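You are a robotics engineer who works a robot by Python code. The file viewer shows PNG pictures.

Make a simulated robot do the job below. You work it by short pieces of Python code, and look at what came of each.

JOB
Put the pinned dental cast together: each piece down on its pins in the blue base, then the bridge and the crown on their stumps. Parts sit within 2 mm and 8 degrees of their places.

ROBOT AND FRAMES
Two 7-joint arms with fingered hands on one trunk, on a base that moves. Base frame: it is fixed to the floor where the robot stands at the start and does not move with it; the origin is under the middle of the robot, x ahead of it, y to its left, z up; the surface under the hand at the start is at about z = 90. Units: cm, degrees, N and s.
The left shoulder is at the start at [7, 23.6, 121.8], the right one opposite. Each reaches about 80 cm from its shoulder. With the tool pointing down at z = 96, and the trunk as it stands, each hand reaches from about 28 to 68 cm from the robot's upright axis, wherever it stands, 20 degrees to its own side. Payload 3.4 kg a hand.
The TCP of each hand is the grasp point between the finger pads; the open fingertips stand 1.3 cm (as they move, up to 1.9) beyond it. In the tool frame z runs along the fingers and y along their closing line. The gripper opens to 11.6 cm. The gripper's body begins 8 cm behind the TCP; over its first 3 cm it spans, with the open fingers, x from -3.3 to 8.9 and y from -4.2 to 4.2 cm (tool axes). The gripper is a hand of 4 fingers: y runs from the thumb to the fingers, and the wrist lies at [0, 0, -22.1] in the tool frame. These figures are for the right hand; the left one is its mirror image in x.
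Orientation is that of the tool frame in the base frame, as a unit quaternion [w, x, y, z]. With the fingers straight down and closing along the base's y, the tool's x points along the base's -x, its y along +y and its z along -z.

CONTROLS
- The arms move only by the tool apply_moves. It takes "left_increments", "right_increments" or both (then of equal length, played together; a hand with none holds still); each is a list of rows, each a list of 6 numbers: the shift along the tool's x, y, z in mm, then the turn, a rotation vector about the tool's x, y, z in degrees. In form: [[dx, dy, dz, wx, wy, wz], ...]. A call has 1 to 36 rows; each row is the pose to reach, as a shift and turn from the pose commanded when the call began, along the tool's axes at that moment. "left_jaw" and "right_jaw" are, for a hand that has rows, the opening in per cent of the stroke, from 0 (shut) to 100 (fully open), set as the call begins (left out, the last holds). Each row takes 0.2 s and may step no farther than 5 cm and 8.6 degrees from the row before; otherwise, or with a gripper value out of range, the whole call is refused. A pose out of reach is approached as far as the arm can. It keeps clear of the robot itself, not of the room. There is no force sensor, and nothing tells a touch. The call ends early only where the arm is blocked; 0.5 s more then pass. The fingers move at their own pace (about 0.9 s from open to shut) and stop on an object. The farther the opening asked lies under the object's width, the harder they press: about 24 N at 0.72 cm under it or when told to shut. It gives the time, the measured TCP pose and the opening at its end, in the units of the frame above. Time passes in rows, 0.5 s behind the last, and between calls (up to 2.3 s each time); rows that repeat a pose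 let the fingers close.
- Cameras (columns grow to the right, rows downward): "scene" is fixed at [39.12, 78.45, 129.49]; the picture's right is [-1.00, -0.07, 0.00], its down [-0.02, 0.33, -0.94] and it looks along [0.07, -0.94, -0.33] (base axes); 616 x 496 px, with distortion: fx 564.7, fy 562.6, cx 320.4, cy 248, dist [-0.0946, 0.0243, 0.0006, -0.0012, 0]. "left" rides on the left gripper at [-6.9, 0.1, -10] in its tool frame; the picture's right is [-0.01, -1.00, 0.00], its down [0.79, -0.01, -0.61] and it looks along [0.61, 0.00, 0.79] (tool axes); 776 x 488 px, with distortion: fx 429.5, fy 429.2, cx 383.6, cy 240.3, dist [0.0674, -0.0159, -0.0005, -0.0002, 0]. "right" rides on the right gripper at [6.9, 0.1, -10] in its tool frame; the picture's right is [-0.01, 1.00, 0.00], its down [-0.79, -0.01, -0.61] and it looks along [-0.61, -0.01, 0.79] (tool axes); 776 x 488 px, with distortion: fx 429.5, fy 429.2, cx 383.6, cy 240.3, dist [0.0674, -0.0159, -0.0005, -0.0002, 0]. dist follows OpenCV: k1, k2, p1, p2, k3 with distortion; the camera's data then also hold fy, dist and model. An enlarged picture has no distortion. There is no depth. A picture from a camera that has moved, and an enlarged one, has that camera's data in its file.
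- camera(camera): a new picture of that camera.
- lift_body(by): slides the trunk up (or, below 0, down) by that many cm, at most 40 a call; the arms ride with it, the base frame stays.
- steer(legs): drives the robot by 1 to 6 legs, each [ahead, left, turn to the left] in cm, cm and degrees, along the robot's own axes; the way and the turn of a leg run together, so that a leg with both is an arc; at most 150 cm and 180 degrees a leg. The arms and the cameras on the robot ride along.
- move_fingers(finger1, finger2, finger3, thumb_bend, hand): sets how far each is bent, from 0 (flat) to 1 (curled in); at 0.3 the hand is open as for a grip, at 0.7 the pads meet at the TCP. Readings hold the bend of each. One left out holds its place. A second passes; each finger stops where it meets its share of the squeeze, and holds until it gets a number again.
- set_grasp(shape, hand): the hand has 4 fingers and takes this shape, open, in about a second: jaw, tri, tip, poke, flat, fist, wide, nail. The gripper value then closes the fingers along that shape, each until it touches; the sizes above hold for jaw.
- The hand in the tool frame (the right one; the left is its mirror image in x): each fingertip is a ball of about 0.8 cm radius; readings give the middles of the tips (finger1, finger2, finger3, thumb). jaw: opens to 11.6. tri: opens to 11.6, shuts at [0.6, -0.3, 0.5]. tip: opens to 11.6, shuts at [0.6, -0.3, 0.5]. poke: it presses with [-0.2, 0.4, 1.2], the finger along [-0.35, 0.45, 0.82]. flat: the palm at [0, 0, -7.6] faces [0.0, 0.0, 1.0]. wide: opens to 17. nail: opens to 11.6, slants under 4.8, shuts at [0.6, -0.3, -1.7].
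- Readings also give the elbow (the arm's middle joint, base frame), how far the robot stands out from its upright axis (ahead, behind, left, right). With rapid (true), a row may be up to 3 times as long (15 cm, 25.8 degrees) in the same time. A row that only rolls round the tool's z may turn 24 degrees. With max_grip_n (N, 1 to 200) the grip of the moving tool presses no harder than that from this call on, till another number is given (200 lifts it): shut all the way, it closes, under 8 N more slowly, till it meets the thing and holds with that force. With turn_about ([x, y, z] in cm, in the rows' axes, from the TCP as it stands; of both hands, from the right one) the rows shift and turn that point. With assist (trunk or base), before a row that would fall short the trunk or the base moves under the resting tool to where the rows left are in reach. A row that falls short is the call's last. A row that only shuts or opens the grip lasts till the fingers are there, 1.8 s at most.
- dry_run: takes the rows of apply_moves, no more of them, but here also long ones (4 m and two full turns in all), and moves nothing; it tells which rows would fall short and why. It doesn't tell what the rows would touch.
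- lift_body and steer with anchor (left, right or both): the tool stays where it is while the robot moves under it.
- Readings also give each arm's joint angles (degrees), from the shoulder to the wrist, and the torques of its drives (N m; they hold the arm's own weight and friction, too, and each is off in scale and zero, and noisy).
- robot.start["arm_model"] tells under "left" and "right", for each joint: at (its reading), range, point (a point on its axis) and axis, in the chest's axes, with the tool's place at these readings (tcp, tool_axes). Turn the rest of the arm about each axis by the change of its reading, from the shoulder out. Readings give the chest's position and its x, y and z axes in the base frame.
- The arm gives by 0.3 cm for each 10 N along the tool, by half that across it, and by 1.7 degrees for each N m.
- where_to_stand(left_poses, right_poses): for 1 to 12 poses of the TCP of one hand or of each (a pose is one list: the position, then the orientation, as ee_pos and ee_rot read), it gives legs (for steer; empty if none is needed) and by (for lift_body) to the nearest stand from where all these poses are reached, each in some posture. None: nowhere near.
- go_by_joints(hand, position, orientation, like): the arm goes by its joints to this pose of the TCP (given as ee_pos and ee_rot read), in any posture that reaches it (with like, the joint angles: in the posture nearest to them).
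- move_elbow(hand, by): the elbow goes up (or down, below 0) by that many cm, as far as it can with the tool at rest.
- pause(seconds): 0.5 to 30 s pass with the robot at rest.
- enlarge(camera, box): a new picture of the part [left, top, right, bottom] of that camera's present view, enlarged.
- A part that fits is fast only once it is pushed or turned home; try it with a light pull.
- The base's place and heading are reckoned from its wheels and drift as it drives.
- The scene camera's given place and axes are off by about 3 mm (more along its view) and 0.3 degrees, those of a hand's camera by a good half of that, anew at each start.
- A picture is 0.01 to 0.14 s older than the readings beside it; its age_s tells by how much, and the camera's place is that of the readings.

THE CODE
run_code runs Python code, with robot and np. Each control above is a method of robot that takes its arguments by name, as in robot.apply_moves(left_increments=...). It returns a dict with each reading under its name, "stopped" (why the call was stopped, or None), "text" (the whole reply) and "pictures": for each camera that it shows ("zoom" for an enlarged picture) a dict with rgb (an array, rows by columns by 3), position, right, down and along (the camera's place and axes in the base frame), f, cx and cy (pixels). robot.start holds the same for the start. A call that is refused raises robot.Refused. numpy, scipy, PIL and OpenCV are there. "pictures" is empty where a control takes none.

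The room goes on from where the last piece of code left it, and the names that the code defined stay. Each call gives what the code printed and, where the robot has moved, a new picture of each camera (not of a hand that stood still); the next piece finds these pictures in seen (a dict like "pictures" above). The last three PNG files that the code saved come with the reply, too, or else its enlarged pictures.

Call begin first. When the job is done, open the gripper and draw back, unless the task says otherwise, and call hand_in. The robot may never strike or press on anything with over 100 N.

Request:
begin()

```text
The code runs in /workdir/runs/start0.
time: 0.0
left_ee_pos: [37.04, 17.85, 122.76]
left_ee_rot: [0.001, -0.001, 1.0, -0.002]
left_grip_width: 11.58
left_shape: jaw
left_bend: [0.3, 0.3, 0.3, 0.3]
left_fingertips: [[-2.01, 6.62, 0.51], [1.9, 6.61, 0.55], [1.89, -6.59, 0.58], [-1.92, -6.55, 0.47]]
left_joint angles: [113.7, 48.2, -73.5, 109.4, -61.4, 115.2, -19.8]
left_joint torques: [7.73, -1.04, 4.73, -2.12, -0.03, -0.13, -0.1]
left_elbow: [25.18, 42.15, 130.65]
right_ee_pos: [54.53, -16.77, 116.22]
right_ee_rot: [0.0, 0.001, 1.0, 0.001]
right_grip_width: 11.59
right_shape: jaw
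right_bend: [0.3, 0.3, 0.3, 0.3]
right_fingertips: [[1.95, 6.63, 0.53], [-1.87, 6.65, 0.53], [-1.86, -6.59, 0.53], [1.83, -6.6, 0.48]]
right_joint angles: [95.9, 27.3, -67.6, 71.0, -93.4, 115.3, 134.0]
right_joint torques: [17.04, 0.09, 4.43, 0.56, 0.05, -0.07, -0.12]
right_elbow: [32.09, -33.99, 125.38]
trunk travel left (down, up): [-72.5, 21.5]
robot x, y, heading: [0.15, -0.41, 0.1]
stands out: [59.5, 26.3, 49.2, 41.3]
chest position: [0.42, -0.08, 121.86]
chest axes: [[1.0, 0.0, -0.003], [0.0, 1.0, -0.0002], [0.003, 0.0002, 1.0]]
at 0 s; pictures: scene, right, left
```

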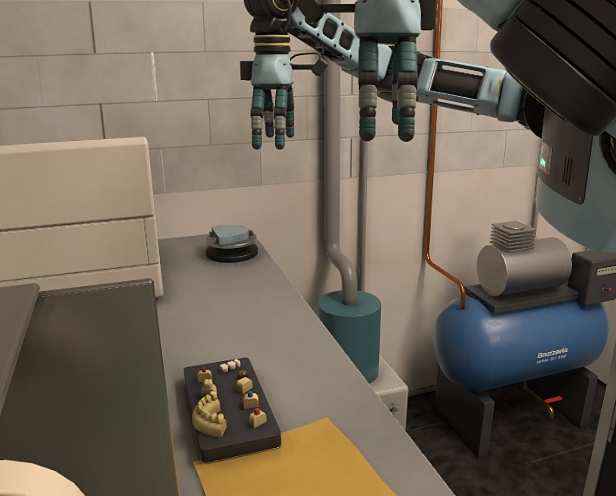

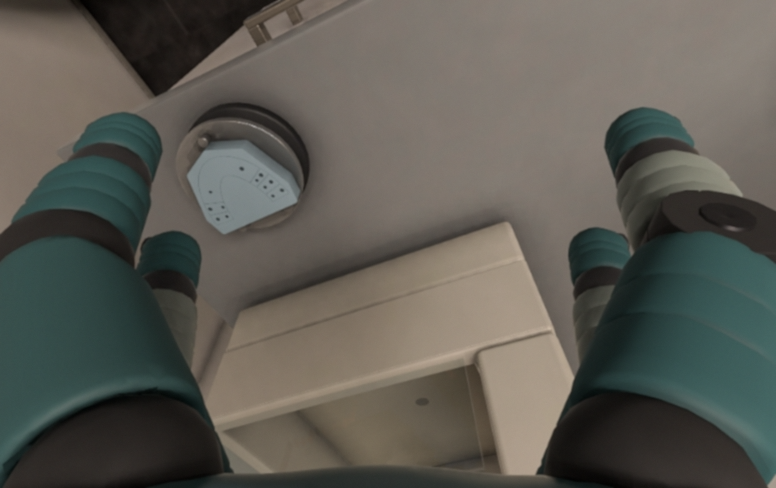

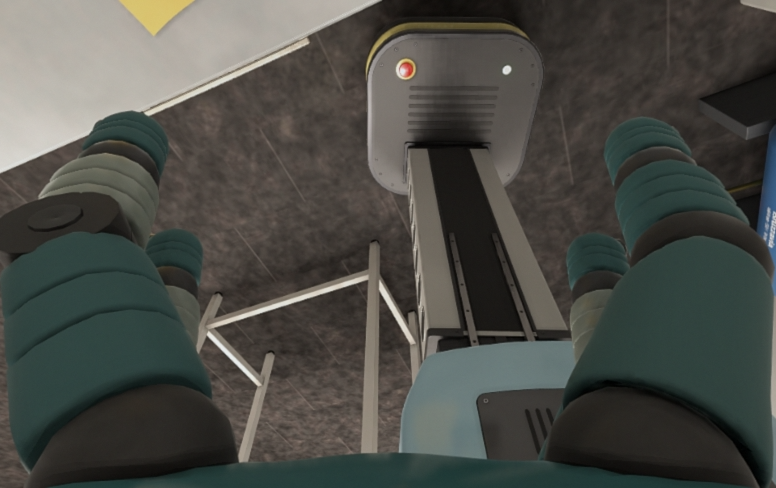

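```python
import json
print({k:v for k,v in robot.start.items() if k not in('pictures','text')})
for c,p in robot.start['pictures'].items():
    print(c,{k:v for k,v in p.items() if k!='rgb'})
from PIL import Image
r=robot.enlarge(camera='scene',box=[170,345,300,465])
Image.fromarray(r['pictures']['zoom']['rgb']).save('a.png')
print({k:v for k,v in r['pictures']['zoom'].items() if k!='rgb'}, r['pictures']['zoom']['rgb'].shape)
r=robot.enlarge(camera='scene',box=[190,205,275,275])
Image.fromarray(r['pictures']['zoom']['rgb']).save('b.png')
r=robot.enlarge(camera='right',box=[165,95,325,245])
Image.fromarray(r['pictures']['zoom']['rgb']).save('c.png')
print(r['text'])
```

```text
{'stopped': None, 'time': 0.0, 'left_ee_pos': [37.04, 17.85, 122.76], 'left_ee_rot': [0.001, -0.001, 1.0, -0.002], 'left_grip_width': 11.58, 'left_shape': 'jaw', 'left_bend': [0.3, 0.3, 0.3, 0.3], 'left_fingertips': [[-2.01, 6.62, 0.51], [1.9, 6.61, 0.55], [1.89, -6.59, 0.58], [-1.92, -6.55, 0.47]], 'left_joint angles': [113.7, 48.2, -73.5, 109.4, -61.4, 115.2, -19.8], 'left_joint torques': [7.73, -1.04, 4.73, -2.12, -0.03, -0.13, -0.1], 'left_elbow': [25.18, 42.15, 130.65], 'right_ee_pos': [54.53, -16.77, 116.22], 'right_ee_rot': [0.0, 0.001, 1.0, 0.001], 'right_grip_width': 11.59, 'right_shape': 'jaw', 'right_bend': [0.3, 0.3, 0.3, 0.3], 'right_fingertips': [[1.95, 6.63, 0.53], [-1.87, 6.65, 0.53], [-1.86, -6.59, 0.53], [1.83, -6.6, 0.48]], 'right_joint angles': [95.9, 27.3, -67.6, 71.0, -93.4, 115.3, 134.0], 'right_joint torques': [17.04, 0.09, 4.43, 0.56, 0.05, -0.07, -0.12], 'right_elbow': [32.09, -33.99, 125.38], 'trunk travel left (down, up)': [-72.5, 21.5], 'robot x, y, heading': [0.15, -0.41, 0.1], 'stands out': [59.5, 26.3, 49.2, 41.3], 'chest position': [0.42, -0.08, 121.86], 'chest axes':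 [[1.0, 0.0, -0.003], [0.0, 1.0, -0.0002], [0.003, 0.0002, 1.0]], 'arm_model': {'left': {'at': [113.69, 48.2, -73.52, 109.43, -61.43, 115.17, -19.82], 'range': [[-66.0, 170.0], [-23.0, 147.0], [-147.0, 147.0], [2.0, 144.0], [-164.0, 164.0], [-115.0, 115.0], [-172.0, 172.0]], 'point': [[6.63, 16.89, 0.03], [6.63, 23.58, 0.03], [11.64, 29.7, 2.25], [24.85, 42.14, 8.99], [29.98, 35.28, 14.39], [36.28, 17.72, 23.22], [36.31, 17.72, 17.72]], 'axis': [[0.0, -1.0, -0.0002], [-0.4046, -0.0002, 0.9145], [-0.6095, -0.7454, -0.2698], [0.5814, -0.1889, -0.7914], [-0.3055, 0.8508, -0.4275], [0.9403, 0.3403, 0.0053], [-0.0058, 0.0004, 1.0]], 'slides': [False, False, False, False, False, False, False], 'tcp': [36.41, 17.71, 1.07], 'tool_axes': [[-1.0, -0.0014, -0.0058], [-0.0014, 1.0, -0.0005], [0.0058, -0.0004, -1.0]]}, 'right': {'at': [95.91, 27.27, -67.64, 70.99, -93.38, 115.27, 134.03], 'range': [[-66.0, 170.0], [-23.0, 147.0], [-147.0, 147.0], [2.0, 144.0], [-164.0, 164.0], [-115.0, 115.0], [-172.0, 172.0]], 'point': [[6.63, -16.95, 0.03], [6.63, -23.64, 0.02], [13.89, -27.4, 0.8], [31.9, -33.81, 3.81], [40.23, -29.73, 7.86], [53.61, -16.77, 16.75], [53.65, -16.77, 11.25]], 'axis': [[0.0, -1.0, -0.0002], [0.106, 0.0002, -0.9944], [0.8838, -0.4582, 0.0941], [-0.2714, -0.3383, 0.9011], [0.6482, 0.6278, 0.4309], [-0.6943, 0.7197, -0.0042], [0.0062, 0.0001, -1.0]], 'slides': [False, False, False, False, False, False, False], 'tcp': [53.75, -16.77, -5.39], 'tool_axes': [[-1.0, 0.001, -0.0062], [0.001, 1.0, 0.0001], [0.0062, 0.0001, -1.0]]}}}
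scene {'position': array([ 39.12,  78.45, 129.49]), 'right': array([-0.9972, -0.0744,  0.    ]), 'down': array([-0.0245,  0.3282, -0.9443]), 'along': array([ 0.0703, -0.9417, -0.3291]), 'f': 564.7, 'cx': 320.4, 'cy': 248.0, 'fy': 562.6, 'dist': array([-0.0946,  0.0243,  0.0006, -0.0012,  0.    ]), 'model': 'radial', 'age_s': 0.102}
right {'position': array([ 47.49, -16.62, 126.16]), 'right': array([1.070e-02, 9.999e-01, 2.000e-04]), 'down': array([ 0.7952, -0.0086,  0.6062]), 'along': array([ 0.6062, -0.0062, -0.7953]), 'f': 429.5, 'cx': 383.6, 'cy': 240.3, 'fy': 429.2, 'dist': array([ 0.0674, -0.0159, -0.0005, -0.0002,  0.    ]), 'model': 'radial', 'age_s': 0.114}
left {'position': array([ 44.09,  17.88, 132.71]), 'right': array([ 1.090e-02, -9.999e-01,  8.000e-04]), 'down': array([-0.7942, -0.0082,  0.6076]), 'along': array([-0.6076, -0.0072, -0.7943]), 'f': 429.5, 'cx': 383.6, 'cy': 240.3, 'fy': 429.2, 'dist': array([ 0.0674, -0.0159, -0.0005, -0.0002,  0.    ]), 'model': 'radial', 'age_s': 0.112}
{'position': array([ 39.12,  78.45, 129.49]), 'right': array([-0.9972, -0.0744,  0.    ]), 'down': array([-0.0245,  0.3282, -0.9443]), 'along': array([ 0.0703, -0.9417, -0.3291]), 'f': 2271.6, 'cx': 657.1, 'cy': -392.8, 'age_s': 0.102} (500, 616, 3)
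3.27 times; it has an f, cx and cy of its own
at 0 s; pictures: a.png, b.png, c.png
```

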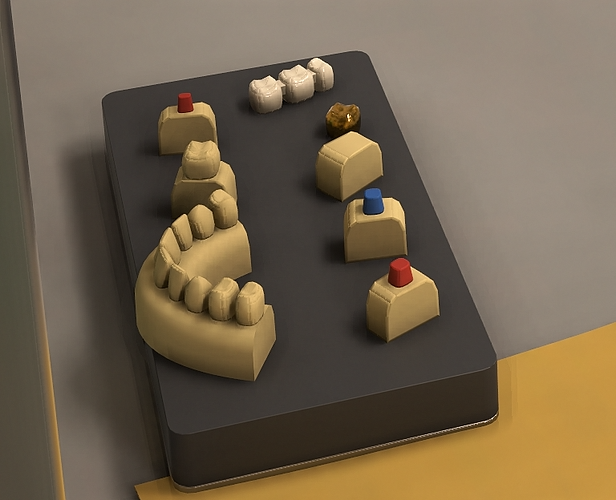

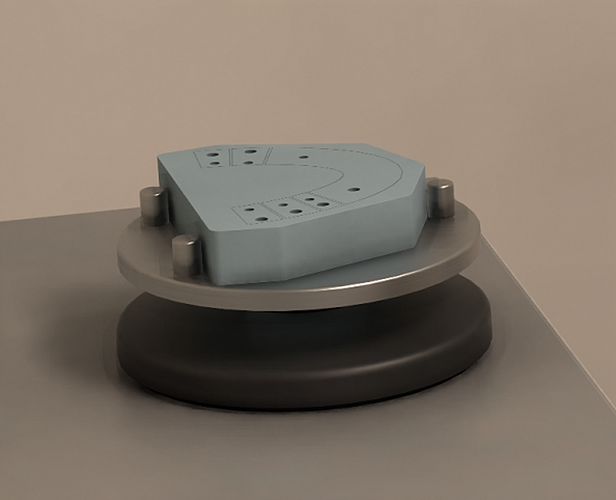

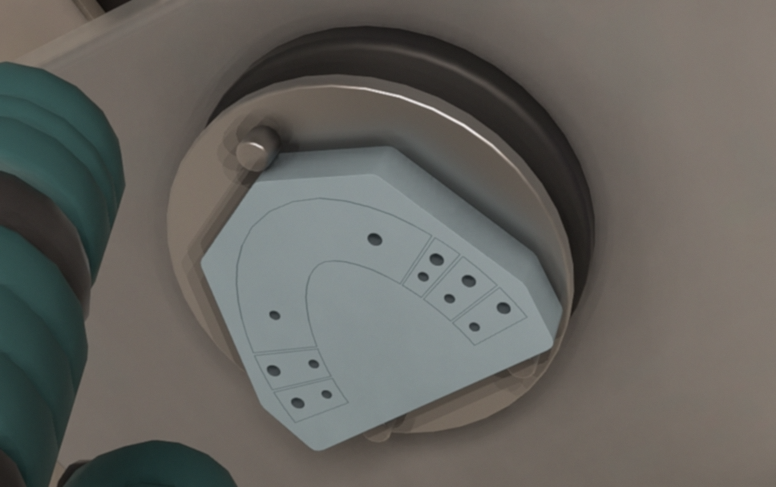

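```python
lib = r'''
import numpy as np, cv2, pickle
from PIL import Image, ImageDraw
from scipy.spatial.transform import Rotation as Rot, Slerp
np.set_printoptions(precision=3,suppress=True,linewidth=160)
def q2R(q): return Rot.from_quat([q[1],q[2],q[3],q[0]]).as_matrix()
def R2q(R):
    q=Rot.from_matrix(R).as_quat(); return [float(q[3]),float(q[0]),float(q[1]),float(q[2])]
def Kof(p): return np.array([[p['f'],0,p['cx']],[0,p.get('fy',p['f']),p['cy']],[0,0,1.]])
def Rof(p):
    M=np.array([p['right'],p['down'],p['along']]).T
    U,_,Vt=np.linalg.svd(M); return U@Vt
def ray(p,uv):
    d=p.get('dist',None)
    d=np.zeros(5) if d is None else np.array(d,float)
    n=cv2.undistortPoints(np.array(uv,float).reshape(-1,1,2),Kof(p),d).reshape(-1,2)
    v=np.c_[n,np.ones(len(n))]@Rof(p).T
    v/=np.linalg.norm(v,axis=1)[:,None]
    return v[0] if np.ndim(uv)==1 else v
def onz(p,uv,z):
    v=ray(p,uv); o=np.array(p['position'])
    t=(z-o[2])/v[...,2]
    return o+v*np.asarray(t)[...,None]
def proj(p,X):
    X2=np.atleast_2d(np.array(X,float))
    c=(X2-np.array(p['position']))@Rof(p)
    d=p.get('dist',None)
    d=np.zeros(5) if d is None else np.array(d,float)
    uv,_=cv2.projectPoints(c,np.zeros(3),np.zeros(3),Kof(p),d)
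    uv=uv.reshape(-1,2)
    return uv[0] if np.ndim(X)==1 else uv
def tri(obs):
    A=np.zeros((3,3));b=np.zeros(3);L=[]
    for p,uv in obs:
        v=ray(p,uv);o=np.array(p['position']);M=np.eye(3)-np.outer(v,v);A+=M;b+=M@o;L.append((M,o))
    X=np.linalg.solve(A,b)
    return X,np.array([np.linalg.norm(M@(X-o)) for M,o in L])
def Rz(a): return Rot.from_euler('z',a,degrees=True).as_matrix()
def Ry(a): return Rot.from_euler('y',a,degrees=True).as_matrix()
def Rx(a): return Rot.from_euler('x',a,degrees=True).as_matrix()
R0=np.diag([-1.,1,-1])
def Rdown(yaw): return Rz(yaw)@R0
def save(p,name):
    Image.fromarray(p['rgb'] if isinstance(p,dict) else p).save(name)
'''
open('lib.py','w').write(lib); exec(lib)
S=robot.start['pictures']
X,e=tri([(S['scene'],(230,234)),(S['right'],(243,187))]);print('base',X,e)
X,e=tri([(S['scene'],(326,418)),(S['left'],(156,36))]);print('paper corner?',X,e)
for n,uv in dict(e1=(250,234),e2=(455,494),e3=(160,240),box1=(163,296),dark1=(155,282),dark2=(180,494),paper=(327,418),trayA=(203,463),trayB=(281,446)).items():
    print(n,onz(S['scene'],uv,90))
for n,uv in dict(e1=(370,0),e2=(62,150),box1=(510,222),box2=(238,310)).items():
    print('r',n,onz(S['right'],uv,90))
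for n,uv in dict(e1=(380,0),e2=(0,172),paper=(156,36)).items():
    print('l',n,onz(S['left'],uv,90))
for n,uv in dict(a=(184,367),b=(250,358),c=(281,433),d=(201,449)).items():
    print('tray',n,onz(S['scene'],uv,92))
```

```text
base [ 65.575 -28.527  94.708] [0.143 0.143]
paper corner? [39.055 34.593 98.141] [2.85 2.85]
e1 [ 64.366 -43.106  90.   ]
e2 [29.437 35.73  90.   ]
e3 [ 83.645 -37.331  90.   ]
box1 [72.626 -7.481 90.   ]
dark1 [ 76.204 -13.468  90.   ]
dark2 [55.551 37.652 90.   ]
paper [42.382 24.5   90.   ]
trayA [54.517 33.143 90.   ]
trayB [46.943 29.793 90.   ]
r e1 [ 52.915 -17.663  90.   ]
r e2 [ 64.683 -45.307  90.   ]
r box1 [72.846 -3.99  90.   ]
r box2 [ 85.355 -34.425  90.   ]
l e1 [37.592 18.086 90.   ]
l e2 [20.222 58.818 90.   ]
l paper [34.318 38.184 90.   ]
tray a [60.88  18.137 92.   ]
tray b [52.985 15.213 92.   ]
tray c [46.837 30.182 92.   ]
tray d [54.487 33.414 92.   ]
at 0 s; pictures: none, as the robot has not moved
```

```python
import time
lib2 = r'''
ST={}
def upd(r):
    for k,v in r.items():
        if k not in('pictures','text'): ST[k]=v
    if r.get('stopped'): print('STOPPED',r['stopped'])
    return r
def pose(h): return np.array(ST[h+'_ee_pos'],float), q2R(ST[h+'_ee_rot'])
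def rows_to(p0,R0_,p1,R1,step=3.0,astep=6.0,n=None):
    d=R0_.T@(np.array(p1,float)-p0); w=Rot.from_matrix(R0_.T@R1).as_rotvec(degrees=True)
    if n is None: n=max(1,int(np.ceil(max(np.linalg.norm(d)/step,np.linalg.norm(w)/astep))))
    return [[float(x) for x in np.r_[d*10*i/n,w*i/n]] for i in range(1,n+1)]
def show(h='right'):
    p,R=pose(h)
    print(h,p,'yaw/pitch/roll',Rot.from_matrix(R@R0.T).as_euler('ZYX',degrees=True),'w',ST[h+'_grip_width'],'J',ST[h+'_joint angles'],'t',ST['time'])
'''
open('lib2.py','w').write(lib2); exec(lib2)
upd(robot.start)
tray=[53.8,24.2,94]; base=[65.6,-28.5,96]
P=[]
for yaw in (-20,23,70):
    P.append(tray+R2q(Rdown(yaw)))
for yaw in (-30,23,60):
    P.append(base+R2q(Rdown(yaw)))
r=robot.where_to_stand(right_poses=P); print(r['text'])
r=robot.where_to_stand(left_poses=P); print(r['text'])
```

```text
legs: [[7.5, 7.5, 0.0], [0.0, 0.0, 30.0]]
by: 0.0
legs: [[22.5, -22.5, 0.0]]
by: 0.0
at 0 s; pictures: scene
```

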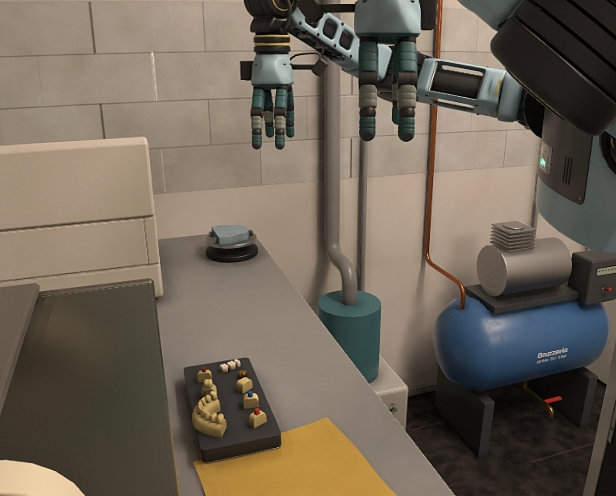

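```python
lib3 = r'''
def mv(h,p1,R1=None,step=3.0,astep=6.0,jaw=None,hold=0,n=None,quiet=False,**kw):
    p0,R0_=pose(h)
    if R1 is None: R1=R0_
    rows=rows_to(p0,R0_,p1,R1,step,astep,n)
    rows+= [rows[-1]]*hold
    assert len(rows)<=36,len(rows)
    a={h+'_increments':rows}
    if jaw is not None: a[h+'_jaw']=jaw
    r=upd(robot.apply_moves(**a,**kw))
    if not quiet: show(h)
    return r
def dry(h,p1,R1):
    p0,R0_=pose(h)
    rows=rows_to(p0,R0_,p1,R1,5,8)
    r=robot.dry_run(**{h+'_increments':rows}); return r['text']
'''
open('lib3.py','w').write(lib3); exec(lib3)
r=mv('right',[45,-16.8,118])
print(r['text'])
r=upd(robot.steer(legs=[[9.0,4.3,0],[0,0,23]]))
print(r['text'])
```

```text
right [ 44.58 -16.8  117.67] yaw/pitch/roll [-0.115  0.     0.115] w 11.59 J [102.4, 41.8, -73.3, 99.1, -76.1, 112.7, 151.5] t 2.0
time: 2.0
left_ee_pos: [37.01, 17.86, 122.77]
left_ee_rot: [0.0, -0.001, 1.0, -0.002]
left_grip_width: 11.58
left_shape: jaw
left_bend: [0.3, 0.3, 0.3, 0.3]
left_fingertips: [[-2.01, 6.62, 0.51], [1.9, 6.61, 0.55], [1.89, -6.59, 0.58], [-1.92, -6.55, 0.47]]
left_joint angles: [113.5, 48.4, -73.6, 109.6, -61.5, 115.0, -19.9]
left_joint torques: [7.52, -1.37, 4.8, -2.43, -0.01, -0.13, -0.1]
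left_elbow: [25.36, 42.49, 130.65]
right_ee_pos: [44.58, -16.8, 117.67]
right_ee_rot: [0.0, 0.001, 1.0, 0.001]
right_grip_width: 11.59
right_shape: jaw
right_bend: [0.3, 0.3, 0.3, 0.3]
right_fingertips: [[1.95, 6.63, 0.53], [-1.87, 6.65, 0.53], [-1.86, -6.59, 0.53], [1.83, -6.6, 0.48]]
right_joint angles: [102.4, 41.8, -73.3, 99.1, -76.1, 112.7, 151.5]
right_joint torques: [14.57, -0.44, 5.11, -0.97, 0.12, -0.03, -0.07]
right_elbow: [28.47, -39.56, 127.54]
right joints allow a turn about the tool's z of: [20.0, -320.0]
trunk travel left (down, up): [-72.5, 21.5]
robot x, y, heading: [0.15, -0.41, 0.1]
stands out: [49.4, 26.3, 49.2, 46.9]
chest position: [0.38, 0.08, 121.91]
chest axes: [[1.0, 0.0, -0.0027], [0.0, 1.0, -0.0001], [0.0027, 0.0001, 1.0]]
time: 4.7
left_ee_pos: [36.19, 34.99, 122.63]
left_ee_rot: [0.0, -0.2, 0.98, 0.0]
left_grip_width: 11.58
left_shape: jaw
left_bend: [0.3, 0.3, 0.3, 0.3]
left_fingertips: [[-2.01, 6.62, 0.51], [1.9, 6.61, 0.55], [1.89, -6.59, 0.58], [-1.92, -6.55, 0.47]]
left_joint angles: [113.5, 48.4, -73.6, 109.6, -61.5, 115.0, -19.9]
left_joint torques: [7.47, -1.28, 4.55, -2.6, -0.16, -0.11, -0.12]
left_elbow: [15.63, 53.08, 130.8]
right_ee_pos: [56.55, 6.11, 117.74]
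right_ee_rot: [0.0, -0.198, 0.98, 0.001]
right_grip_width: 11.59
right_shape: jaw
right_bend: [0.3, 0.3, 0.3, 0.3]
right_fingertips: [[1.95, 6.63, 0.53], [-1.87, 6.65, 0.53], [-1.86, -6.59, 0.53], [1.83, -6.6, 0.48]]
right_joint angles: [102.5, 41.7, -73.3, 99.0, -76.0, 112.8, 151.5]
right_joint torques: [13.28, -0.96, 5.12, -0.91, -0.03, -0.08, -0.13]
right_elbow: [50.53, -21.43, 127.52]
trunk travel left (down, up): [-72.7, 21.3]
robot x, y, heading: [8.69, 4.09, 23.0]
stands out: [49.3, 26.3, 49.1, 47.0]
chest position: [9.1, 4.37, 122.08]
chest axes: [[0.9213, 0.3887, -0.0024], [-0.3887, 0.9214, 0.0005], [0.0024, 0.0004, 1.0]]
at 5 s; pictures: scene, right, left
```

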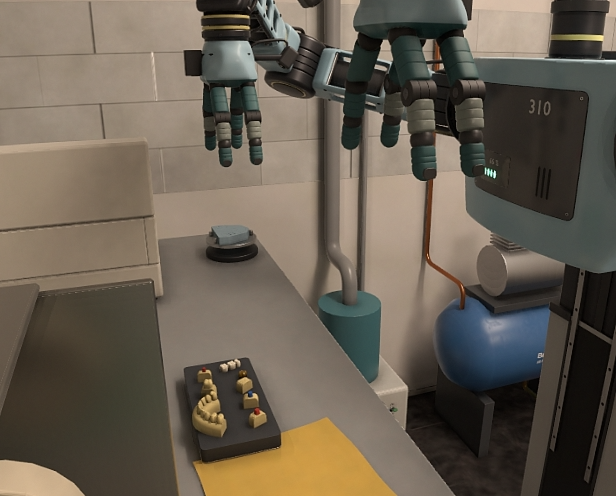

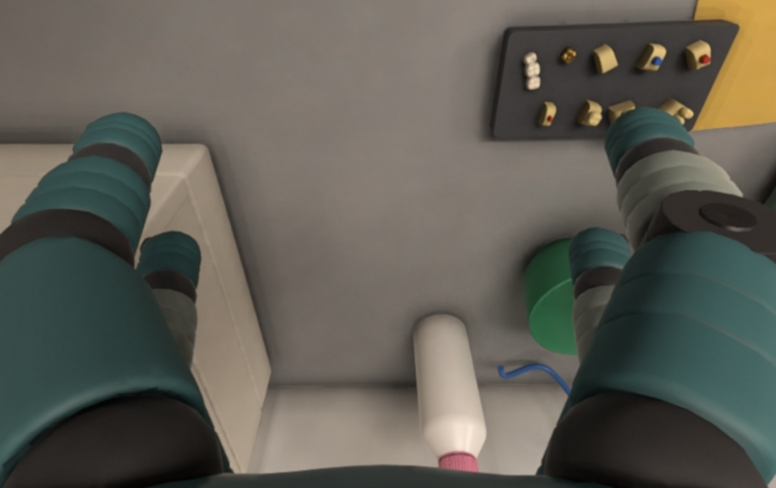

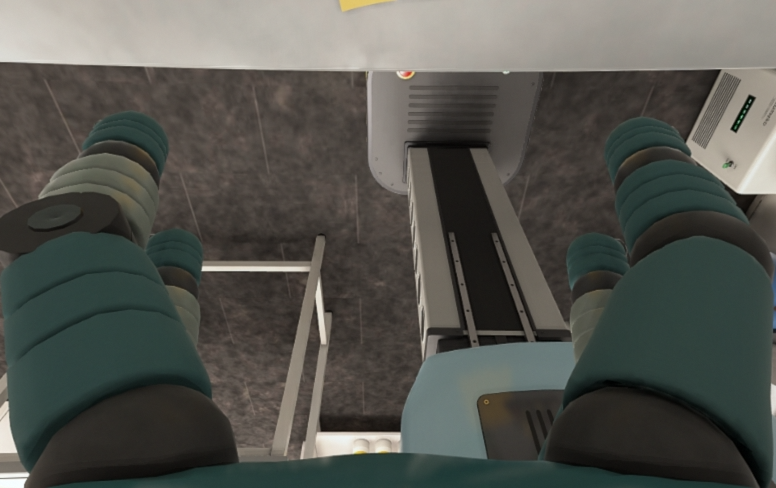

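```python
r=mv('left',[27,50,122.6])
r=upd(robot.set_grasp(shape='tip',hand='right'))
print(ST['right_fingertips'],ST['right_bend'],ST['right_grip_width'])
print(dry('right',[52,23.5,104],Rdown(23)))
print(dry('right',[52,23.5,104],Rdown(45)))
print(dry('right',[55,31,93],Rdown(113)))
print(dry('right',[65.6,-28.5,97],Rdown(23)))
print(dry('right',[65.6,-28.5,97],Rdown(-30)))
```

```text
left [ 26.75  49.85 122.67] yaw/pitch/roll [22.845  0.135 -0.09 ] w 11.58 J [165.1, 74.9, -128.7, 112.3, -60.3, 115.3, -52.1] t 7.2
[[1.95, 6.63, 0.53], [-1.87, 6.65, 0.53], [-1.86, -6.59, 0.53], [1.83, -6.6, 0.48]] [0.3, 0.3, 0.3, 0.3] 11.59
every row is in reach
right fingertips at the last pose, as now bent (base frame): [[47.7, 28.8, 103.5], [51.2, 30.3, 103.5], [56.4, 18.1, 103.5], [52.9, 16.6, 103.5]]
every row is in reach
right fingertips at the last pose, as now bent (base frame): [[46.0, 26.8, 103.5], [48.7, 29.5, 103.5], [58.1, 20.1, 103.5], [55.4, 17.4, 103.5]]
every row is in reach
right fingertips at the last pose, as now bent (base frame): [[49.7, 26.6, 92.5], [48.2, 30.1, 92.5], [60.4, 35.3, 92.5], [61.9, 31.8, 92.5]]
every row is in reach
right fingertips at the last pose, as now bent (base frame): [[61.3, -23.2, 96.5], [64.8, -21.7, 96.5], [70.0, -33.9, 96.5], [66.5, -35.4, 96.5]]
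every row is in reach
right fingertips at the last pose, as now bent (base frame): [[67.3, -21.9, 96.5], [70.6, -23.8, 96.5], [64.0, -35.2, 96.5], [60.7, -33.3, 96.5]]
at 8 s; pictures: scene, left
```

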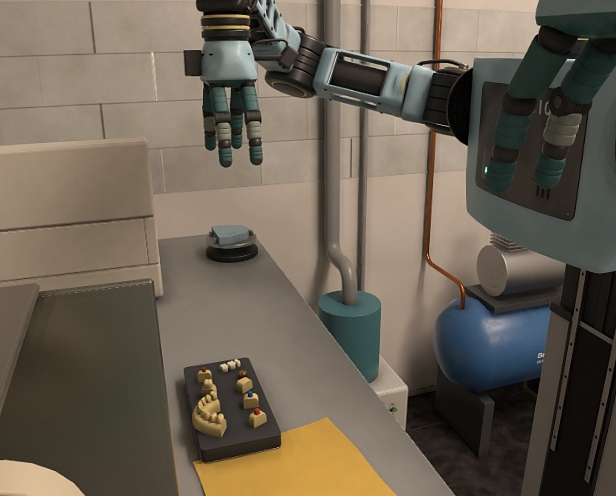

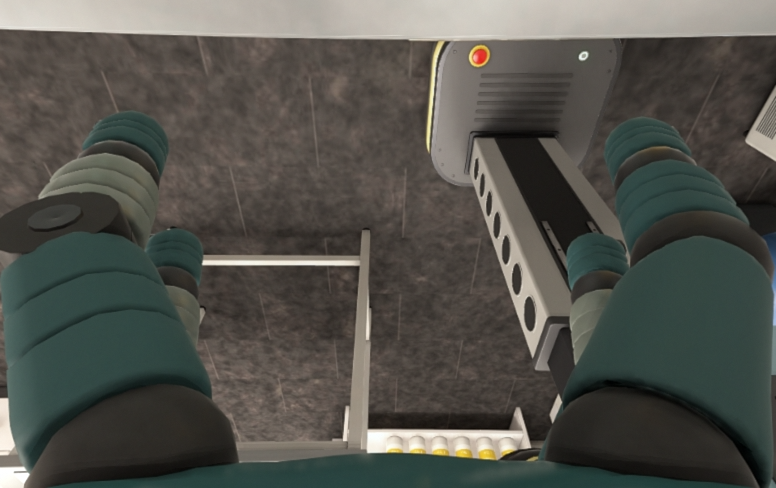

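```python
lib4=r'''
PICS={}
def snap(cam,name=None,box=None):
    r=robot.camera(camera=cam) if box is None else robot.enlarge(camera=cam,box=[int(round(b)) for b in box])
    p=r['pictures'][cam if box is None else 'zoom']
    p['ST']=dict(ST); p['cam']=cam
    if name: PICS[name]=p; save(p,name+'.png')
    return p
def campose(h,p=None,R=None):
    if p is None: p,R=pose(h)
    return p,R
def zoomat(cam,X,name,w=130,ref=None):
    p=ref if ref is not None else robot.camera(camera=cam)['pictures'][cam]
    H,W=p['rgb'].shape[:2]
    u,v=proj(p,np.array(X,float)); h=w*H/W
    u=np.clip(u,w/2,W-w/2); v=np.clip(v,h/2,H-h/2)
    return snap(cam,name,[u-w/2,v-h/2,u+w/2,v+h/2])
'''
open('lib4.py','w').write(lib4); exec(lib4)
r=mv('right',[54,23.5,104],Rdown(23))
print(r['text'])
p=snap('right','t0')
z=zoomat('right',[53.8,24.2,93],'t0z',w=400)
```

```text
right [ 53.8   23.34 103.89] yaw/pitch/roll [22.845  0.     0.   ] w 11.59 J [98.0, 12.9, -92.8, 80.0, -82.3, 90.3, 157.0] t 11.0
time: 11.0
left_ee_pos: [26.56, 49.9, 122.63]
left_ee_rot: [-0.001, -0.198, 0.98, -0.001]
left_grip_width: 11.58
left_shape: jaw
left_bend: [0.3, 0.3, 0.3, 0.3]
left_fingertips: [[-2.01, 6.62, 0.51], [1.9, 6.61, 0.55], [1.89, -6.59, 0.58], [-1.92, -6.55, 0.47]]
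left_joint angles: [165.1, 74.8, -128.8, 112.3, -60.2, 115.3, -52.0]
left_joint torques: [4.08, -7.39, 4.56, -2.45, -0.07, -0.13, -0.1]
left_elbow: [-0.39, 54.16, 130.49]
right_ee_pos: [53.8, 23.34, 103.89]
right_ee_rot: [0.0, -0.198, 0.98, 0.0]
right_grip_width: 11.59
right_shape: tip
right_bend: [0.3, 0.3, 0.3, 0.3]
right_fingertips: [[1.95, 6.63, 0.53], [-1.87, 6.65, 0.53], [-1.86, -6.59, 0.53], [1.83, -6.6, 0.48]]
right_joint angles: [98.0, 12.9, -92.8, 80.0, -82.3, 90.3, 157.0]
right_joint torques: [15.93, 0.84, 5.32, -0.78, 0.05, -0.02, -0.09]
right_elbow: [51.05, -7.12, 125.82]
right joints allow a turn about the tool's z of: [10.0, -320.0]
trunk travel left (down, up): [-72.7, 21.3]
robot x, y, heading: [8.68, 4.09, 23.0]
stands out: [53.5, 26.3, 56.6, 33.0]
chest position: [9.18, 4.57, 121.95]
chest axes: [[0.9214, 0.3885, -0.0025], [-0.3886, 0.9214, -0.0012], [0.0018, 0.0021, 1.0]]
at 11 s; pictures: scene, right, t0.png, t0z.png
```

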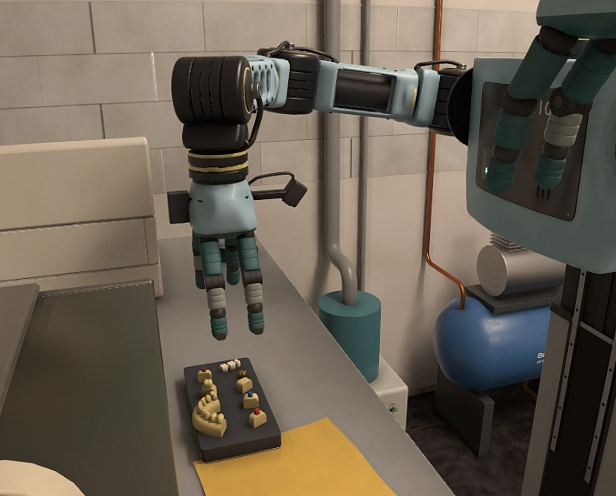

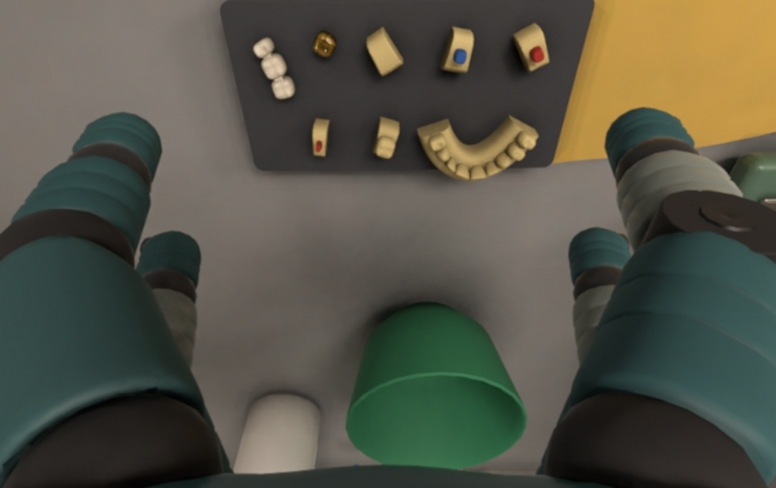

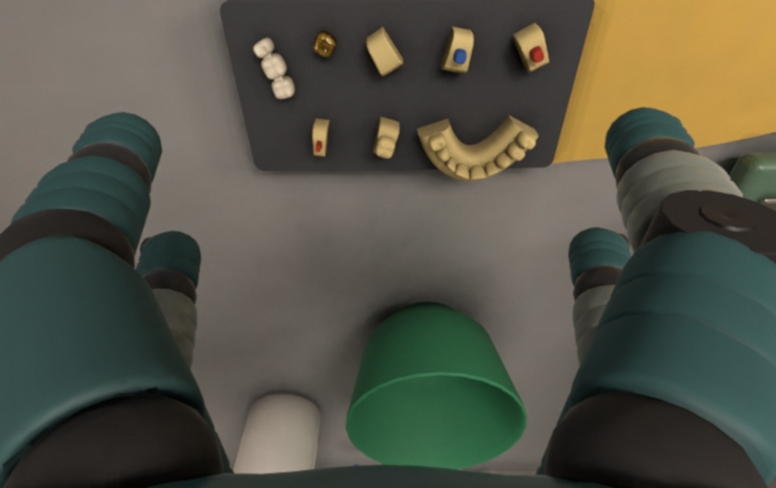

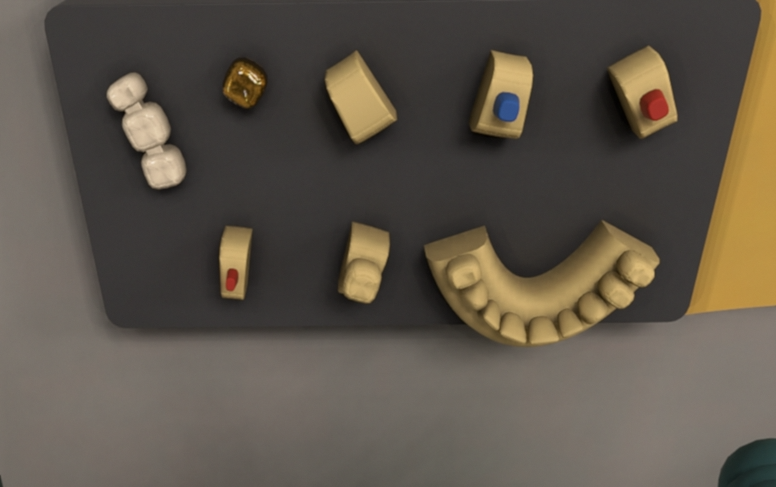

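```python
sz=snap('scene','sz',[170,345,300,465])
tz=PICS['t0z']
pts=dict(redS=((185,95),(231,280)),redL=((400,262),(655,104)),blue=((373,191),(507,106)),tooth=((201,146),(362,279)),flat=((349,140),(360,98)),crown=((343,108),(244,80)),bridge=((296,70),(146,126)),
 trayc=((497,360),(760,4)))
LOC={}
for k,(a,b) in pts.items():
    X,e=tri([(sz,a),(tz,b)]); LOC[k]=X; print(k,X,e)
r=mv('right',[50,22,99.5],Rdown(23))
p=snap('right','t1')
def mosaic(names,out,cols=2,scale=1.0):
    ims=[PICS[n]['rgb'] if isinstance(n,str) else n for n in names]
    H=max(i.shape[0] for i in ims);W=max(i.shape[1] for i in ims)
    rows=(len(ims)+cols-1)//cols
    M=np.zeros((rows*H,cols*W,3),np.uint8)
    for i,im in enumerate(ims): M[i//cols*H:i//cols*H+im.shape[0],i%cols*W:i%cols*W+im.shape[1]]=im
    if scale!=1: M=cv2.resize(M,None,fx=scale,fy=scale,interpolation=cv2.INTER_AREA)
    Image.fromarray(M).save(out)
for k in ['redS','redL','blue','tooth','flat','bridge']:
    zoomat('right',LOC[k]-[0,0,0.7],'A_'+k,ref=p)
mosaic(['A_redS','A_redL','A_blue','A_tooth','A_flat','A_bridge'],'m.png')
```

```text
redS [57.292 21.327 93.984] [0.003 0.003]
redL [49.56  28.887 93.957] [0.033 0.033]
blue [50.857 25.819 94.007] [0.026 0.026]
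tooth [55.94  24.368 94.236] [0.047 0.047]
flat [52.107 22.746 93.596] [0.035 0.035]
crown [52.866 20.162 93.031] [0.012 0.012]
bridge [54.698 18.32  93.15 ] [0.017 0.017]
trayc [46.916 30.513 92.297] [0.124 0.124]
right [50.28 21.96 99.66] yaw/pitch/roll [23.069  0.023 -0.112] w 11.59 J [94.8, 16.0, -95.6, 91.5, -85.6, 85.7, 164.9] t 12.2
at 12 s; pictures: scene, right, A_flat.png, A_bridge.png, m.png
```

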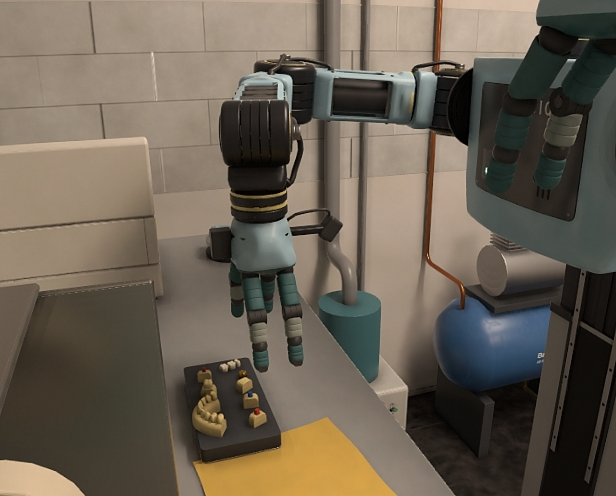

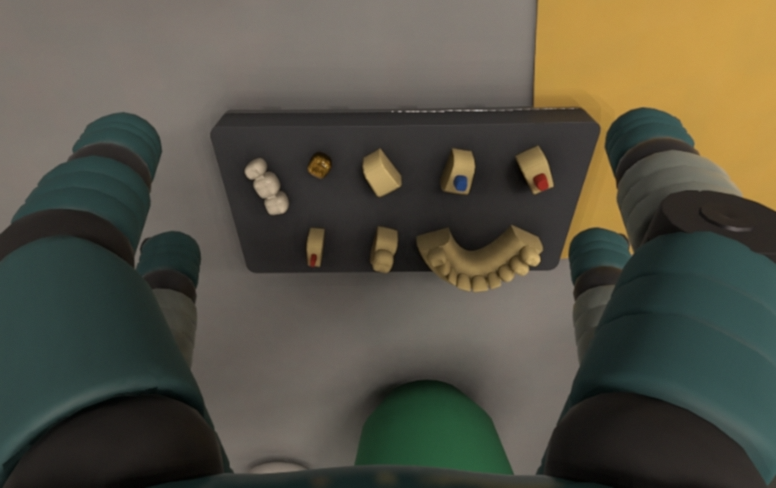

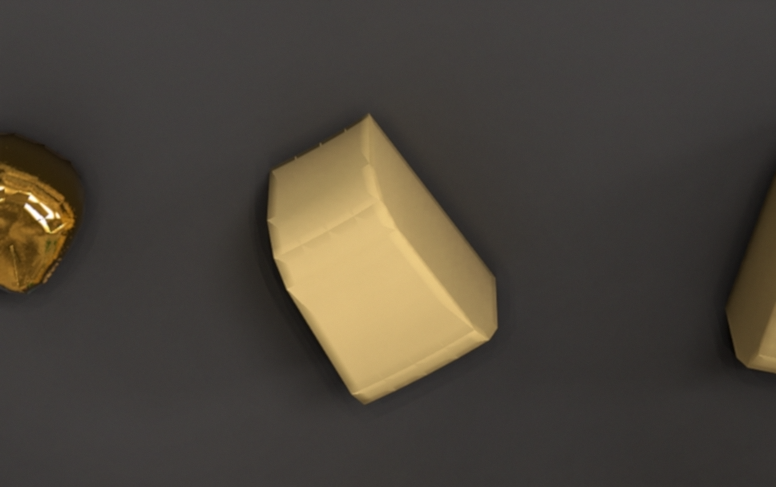

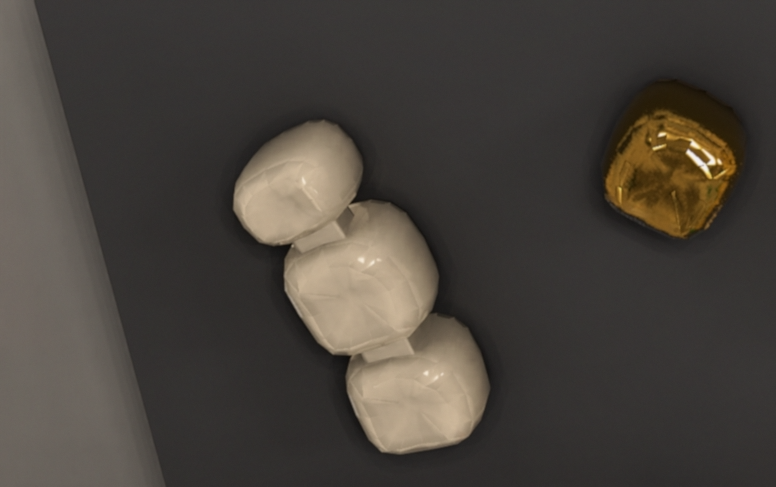

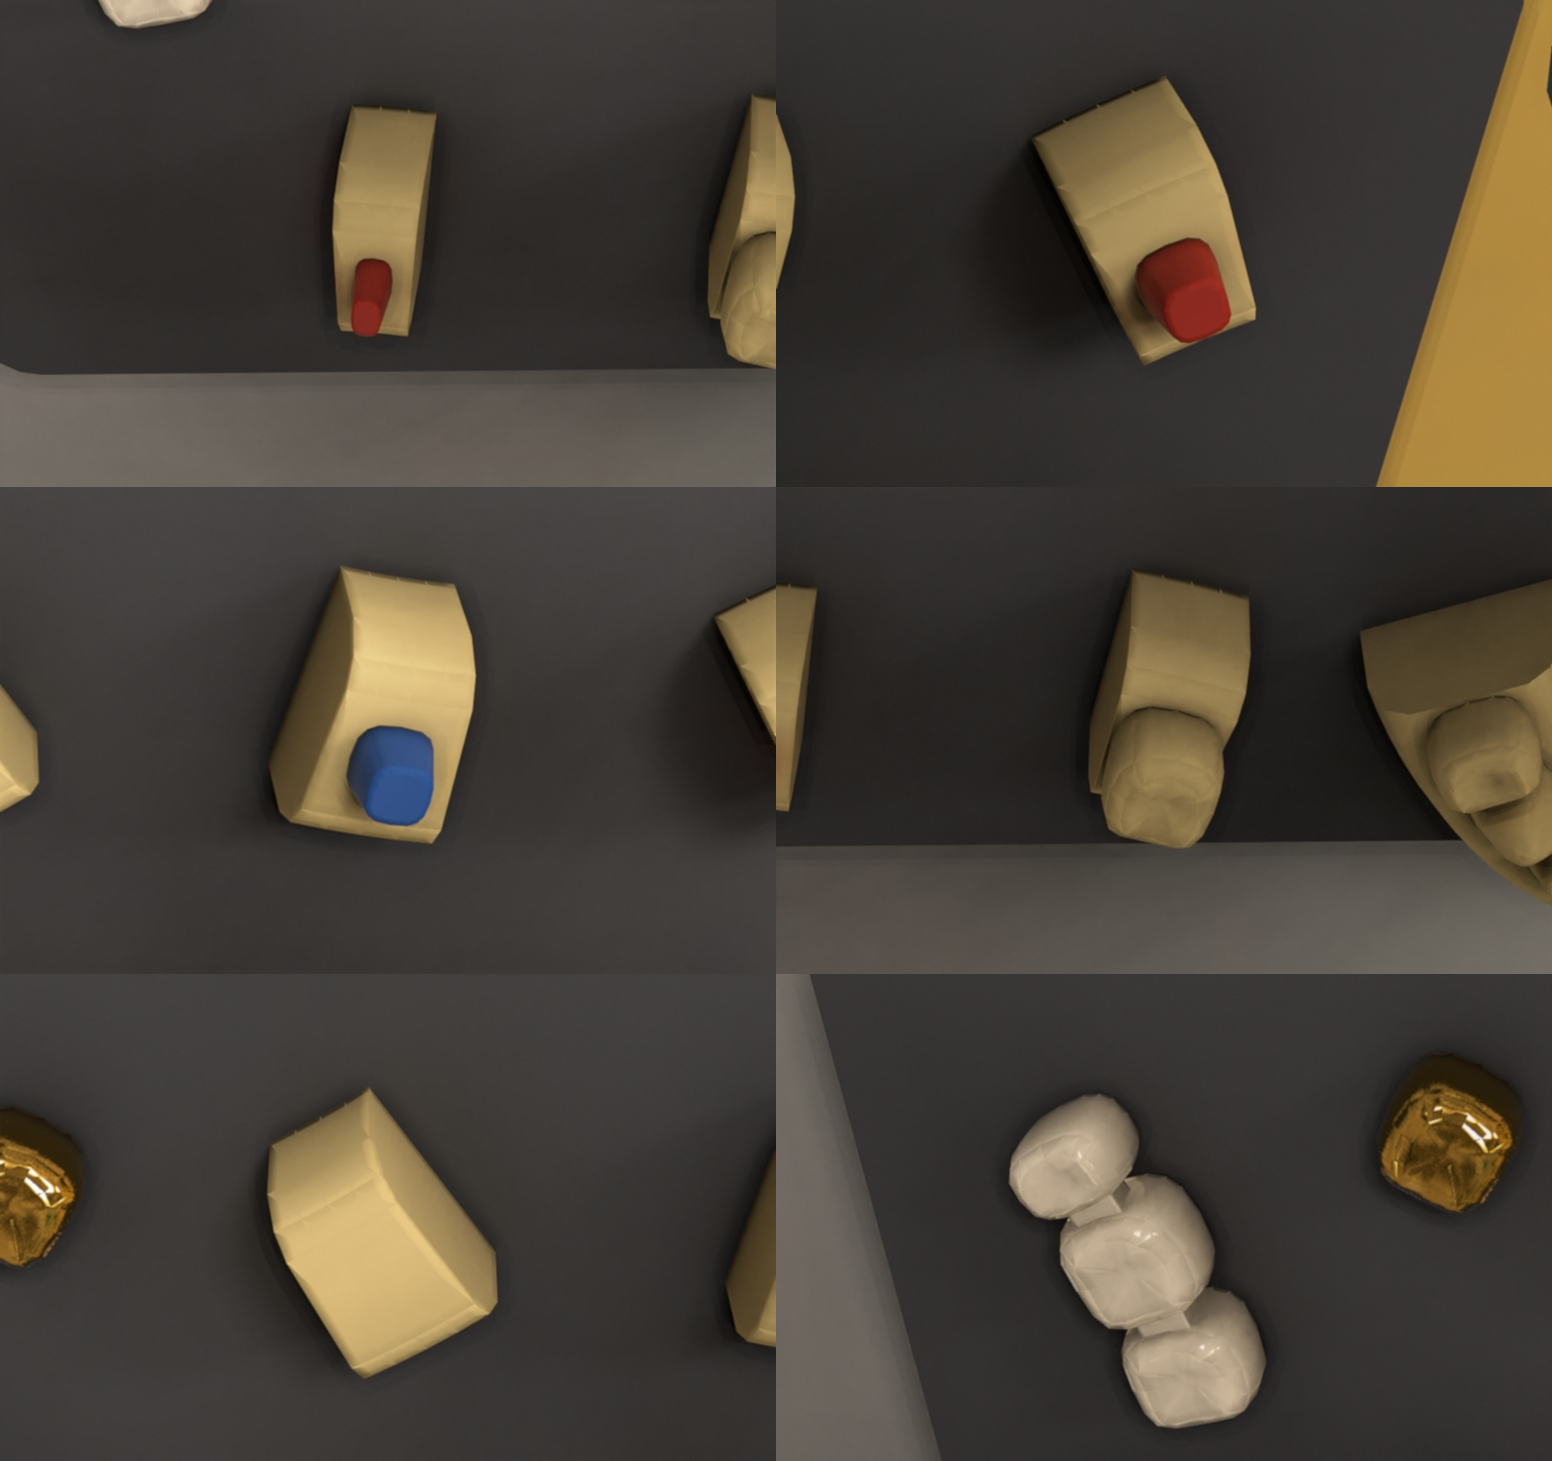

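```python
r=mv('right',[50,22,104],Rdown(40))
def jaw(h,v,n=4,**kw):
    r=upd(robot.apply_moves(**{h+'_increments':[[0]*6]*n,h+'_jaw':v},**kw))
    print('jaw',v,'w',ST[h+'_grip_width'],ST[h+'_fingertips'],ST[h+'_bend'],ST[h+'_ee_pos'])
    return r
for v in (50,35,25,15,8,0):
    jaw('right',v)
    if v in(25,0):
        snap('right','j%d'%v); zoomat('scene',pose('right')[0]+[0,0,3],'js%d'%v,w=160)
mosaic(['j25','js25','j0','js0'],'m.png')
```

```text
right [ 49.87  22.28 104.  ] yaw/pitch/roll [40.132  0.186 -0.176] w 11.59 J [98.1, 15.4, -91.9, 90.4, -82.4, 90.3, 147.7] t 13.3
jaw 50 w 5.69 [[1.97, 3.8, 0.41], [-1.9, 3.63, 0.39], [-1.93, -3.6, 0.42], [1.89, -3.71, 0.52]] [0.5, 0.5, 0.51, 0.5] [49.85, 22.3, 103.98]
jaw 35 w 4.05 [[1.98, 2.83, 0.41], [-1.96, 2.87, 0.4], [-1.93, -2.86, 0.37], [1.88, -2.82, 0.52]] [0.56, 0.56, 0.56, 0.56] [49.85, 22.3, 103.98]
jaw 25 w 2.96 [[1.9, 2.18, 0.44], [-1.91, 2.21, 0.4], [-1.95, -2.17, 0.4], [1.87, -2.29, 0.49]] [0.61, 0.61, 0.61, 0.6] [49.85, 22.3, 103.98]
jaw 15 w 1.66 [[1.85, 1.66, 0.46], [-1.91, 1.64, 0.57], [-1.9, -1.7, 0.44], [1.85, -1.68, 0.47]] [0.64, 0.64, 0.64, 0.65] [49.85, 22.3, 103.98]
jaw 8 w 0.95 [[1.92, 1.14, 0.51], [-1.84, 1.17, 0.41], [-1.89, -1.24, 0.39], [1.9, -1.13, 0.38]] [0.67, 0.67, 0.67, 0.67] [49.85, 22.3, 103.98]
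jaw 0 w 0.02 [[1.87, 0.56, 0.48], [-1.93, 0.53, 0.41], [-1.85, -0.54, 0.38], [1.92, -0.36, 0.26]] [0.71, 0.72, 0.72, 0.71] [49.85, 22.3, 103.98]
at 23 s; pictures: scene, right, j0.png, js0.png, m.png
```

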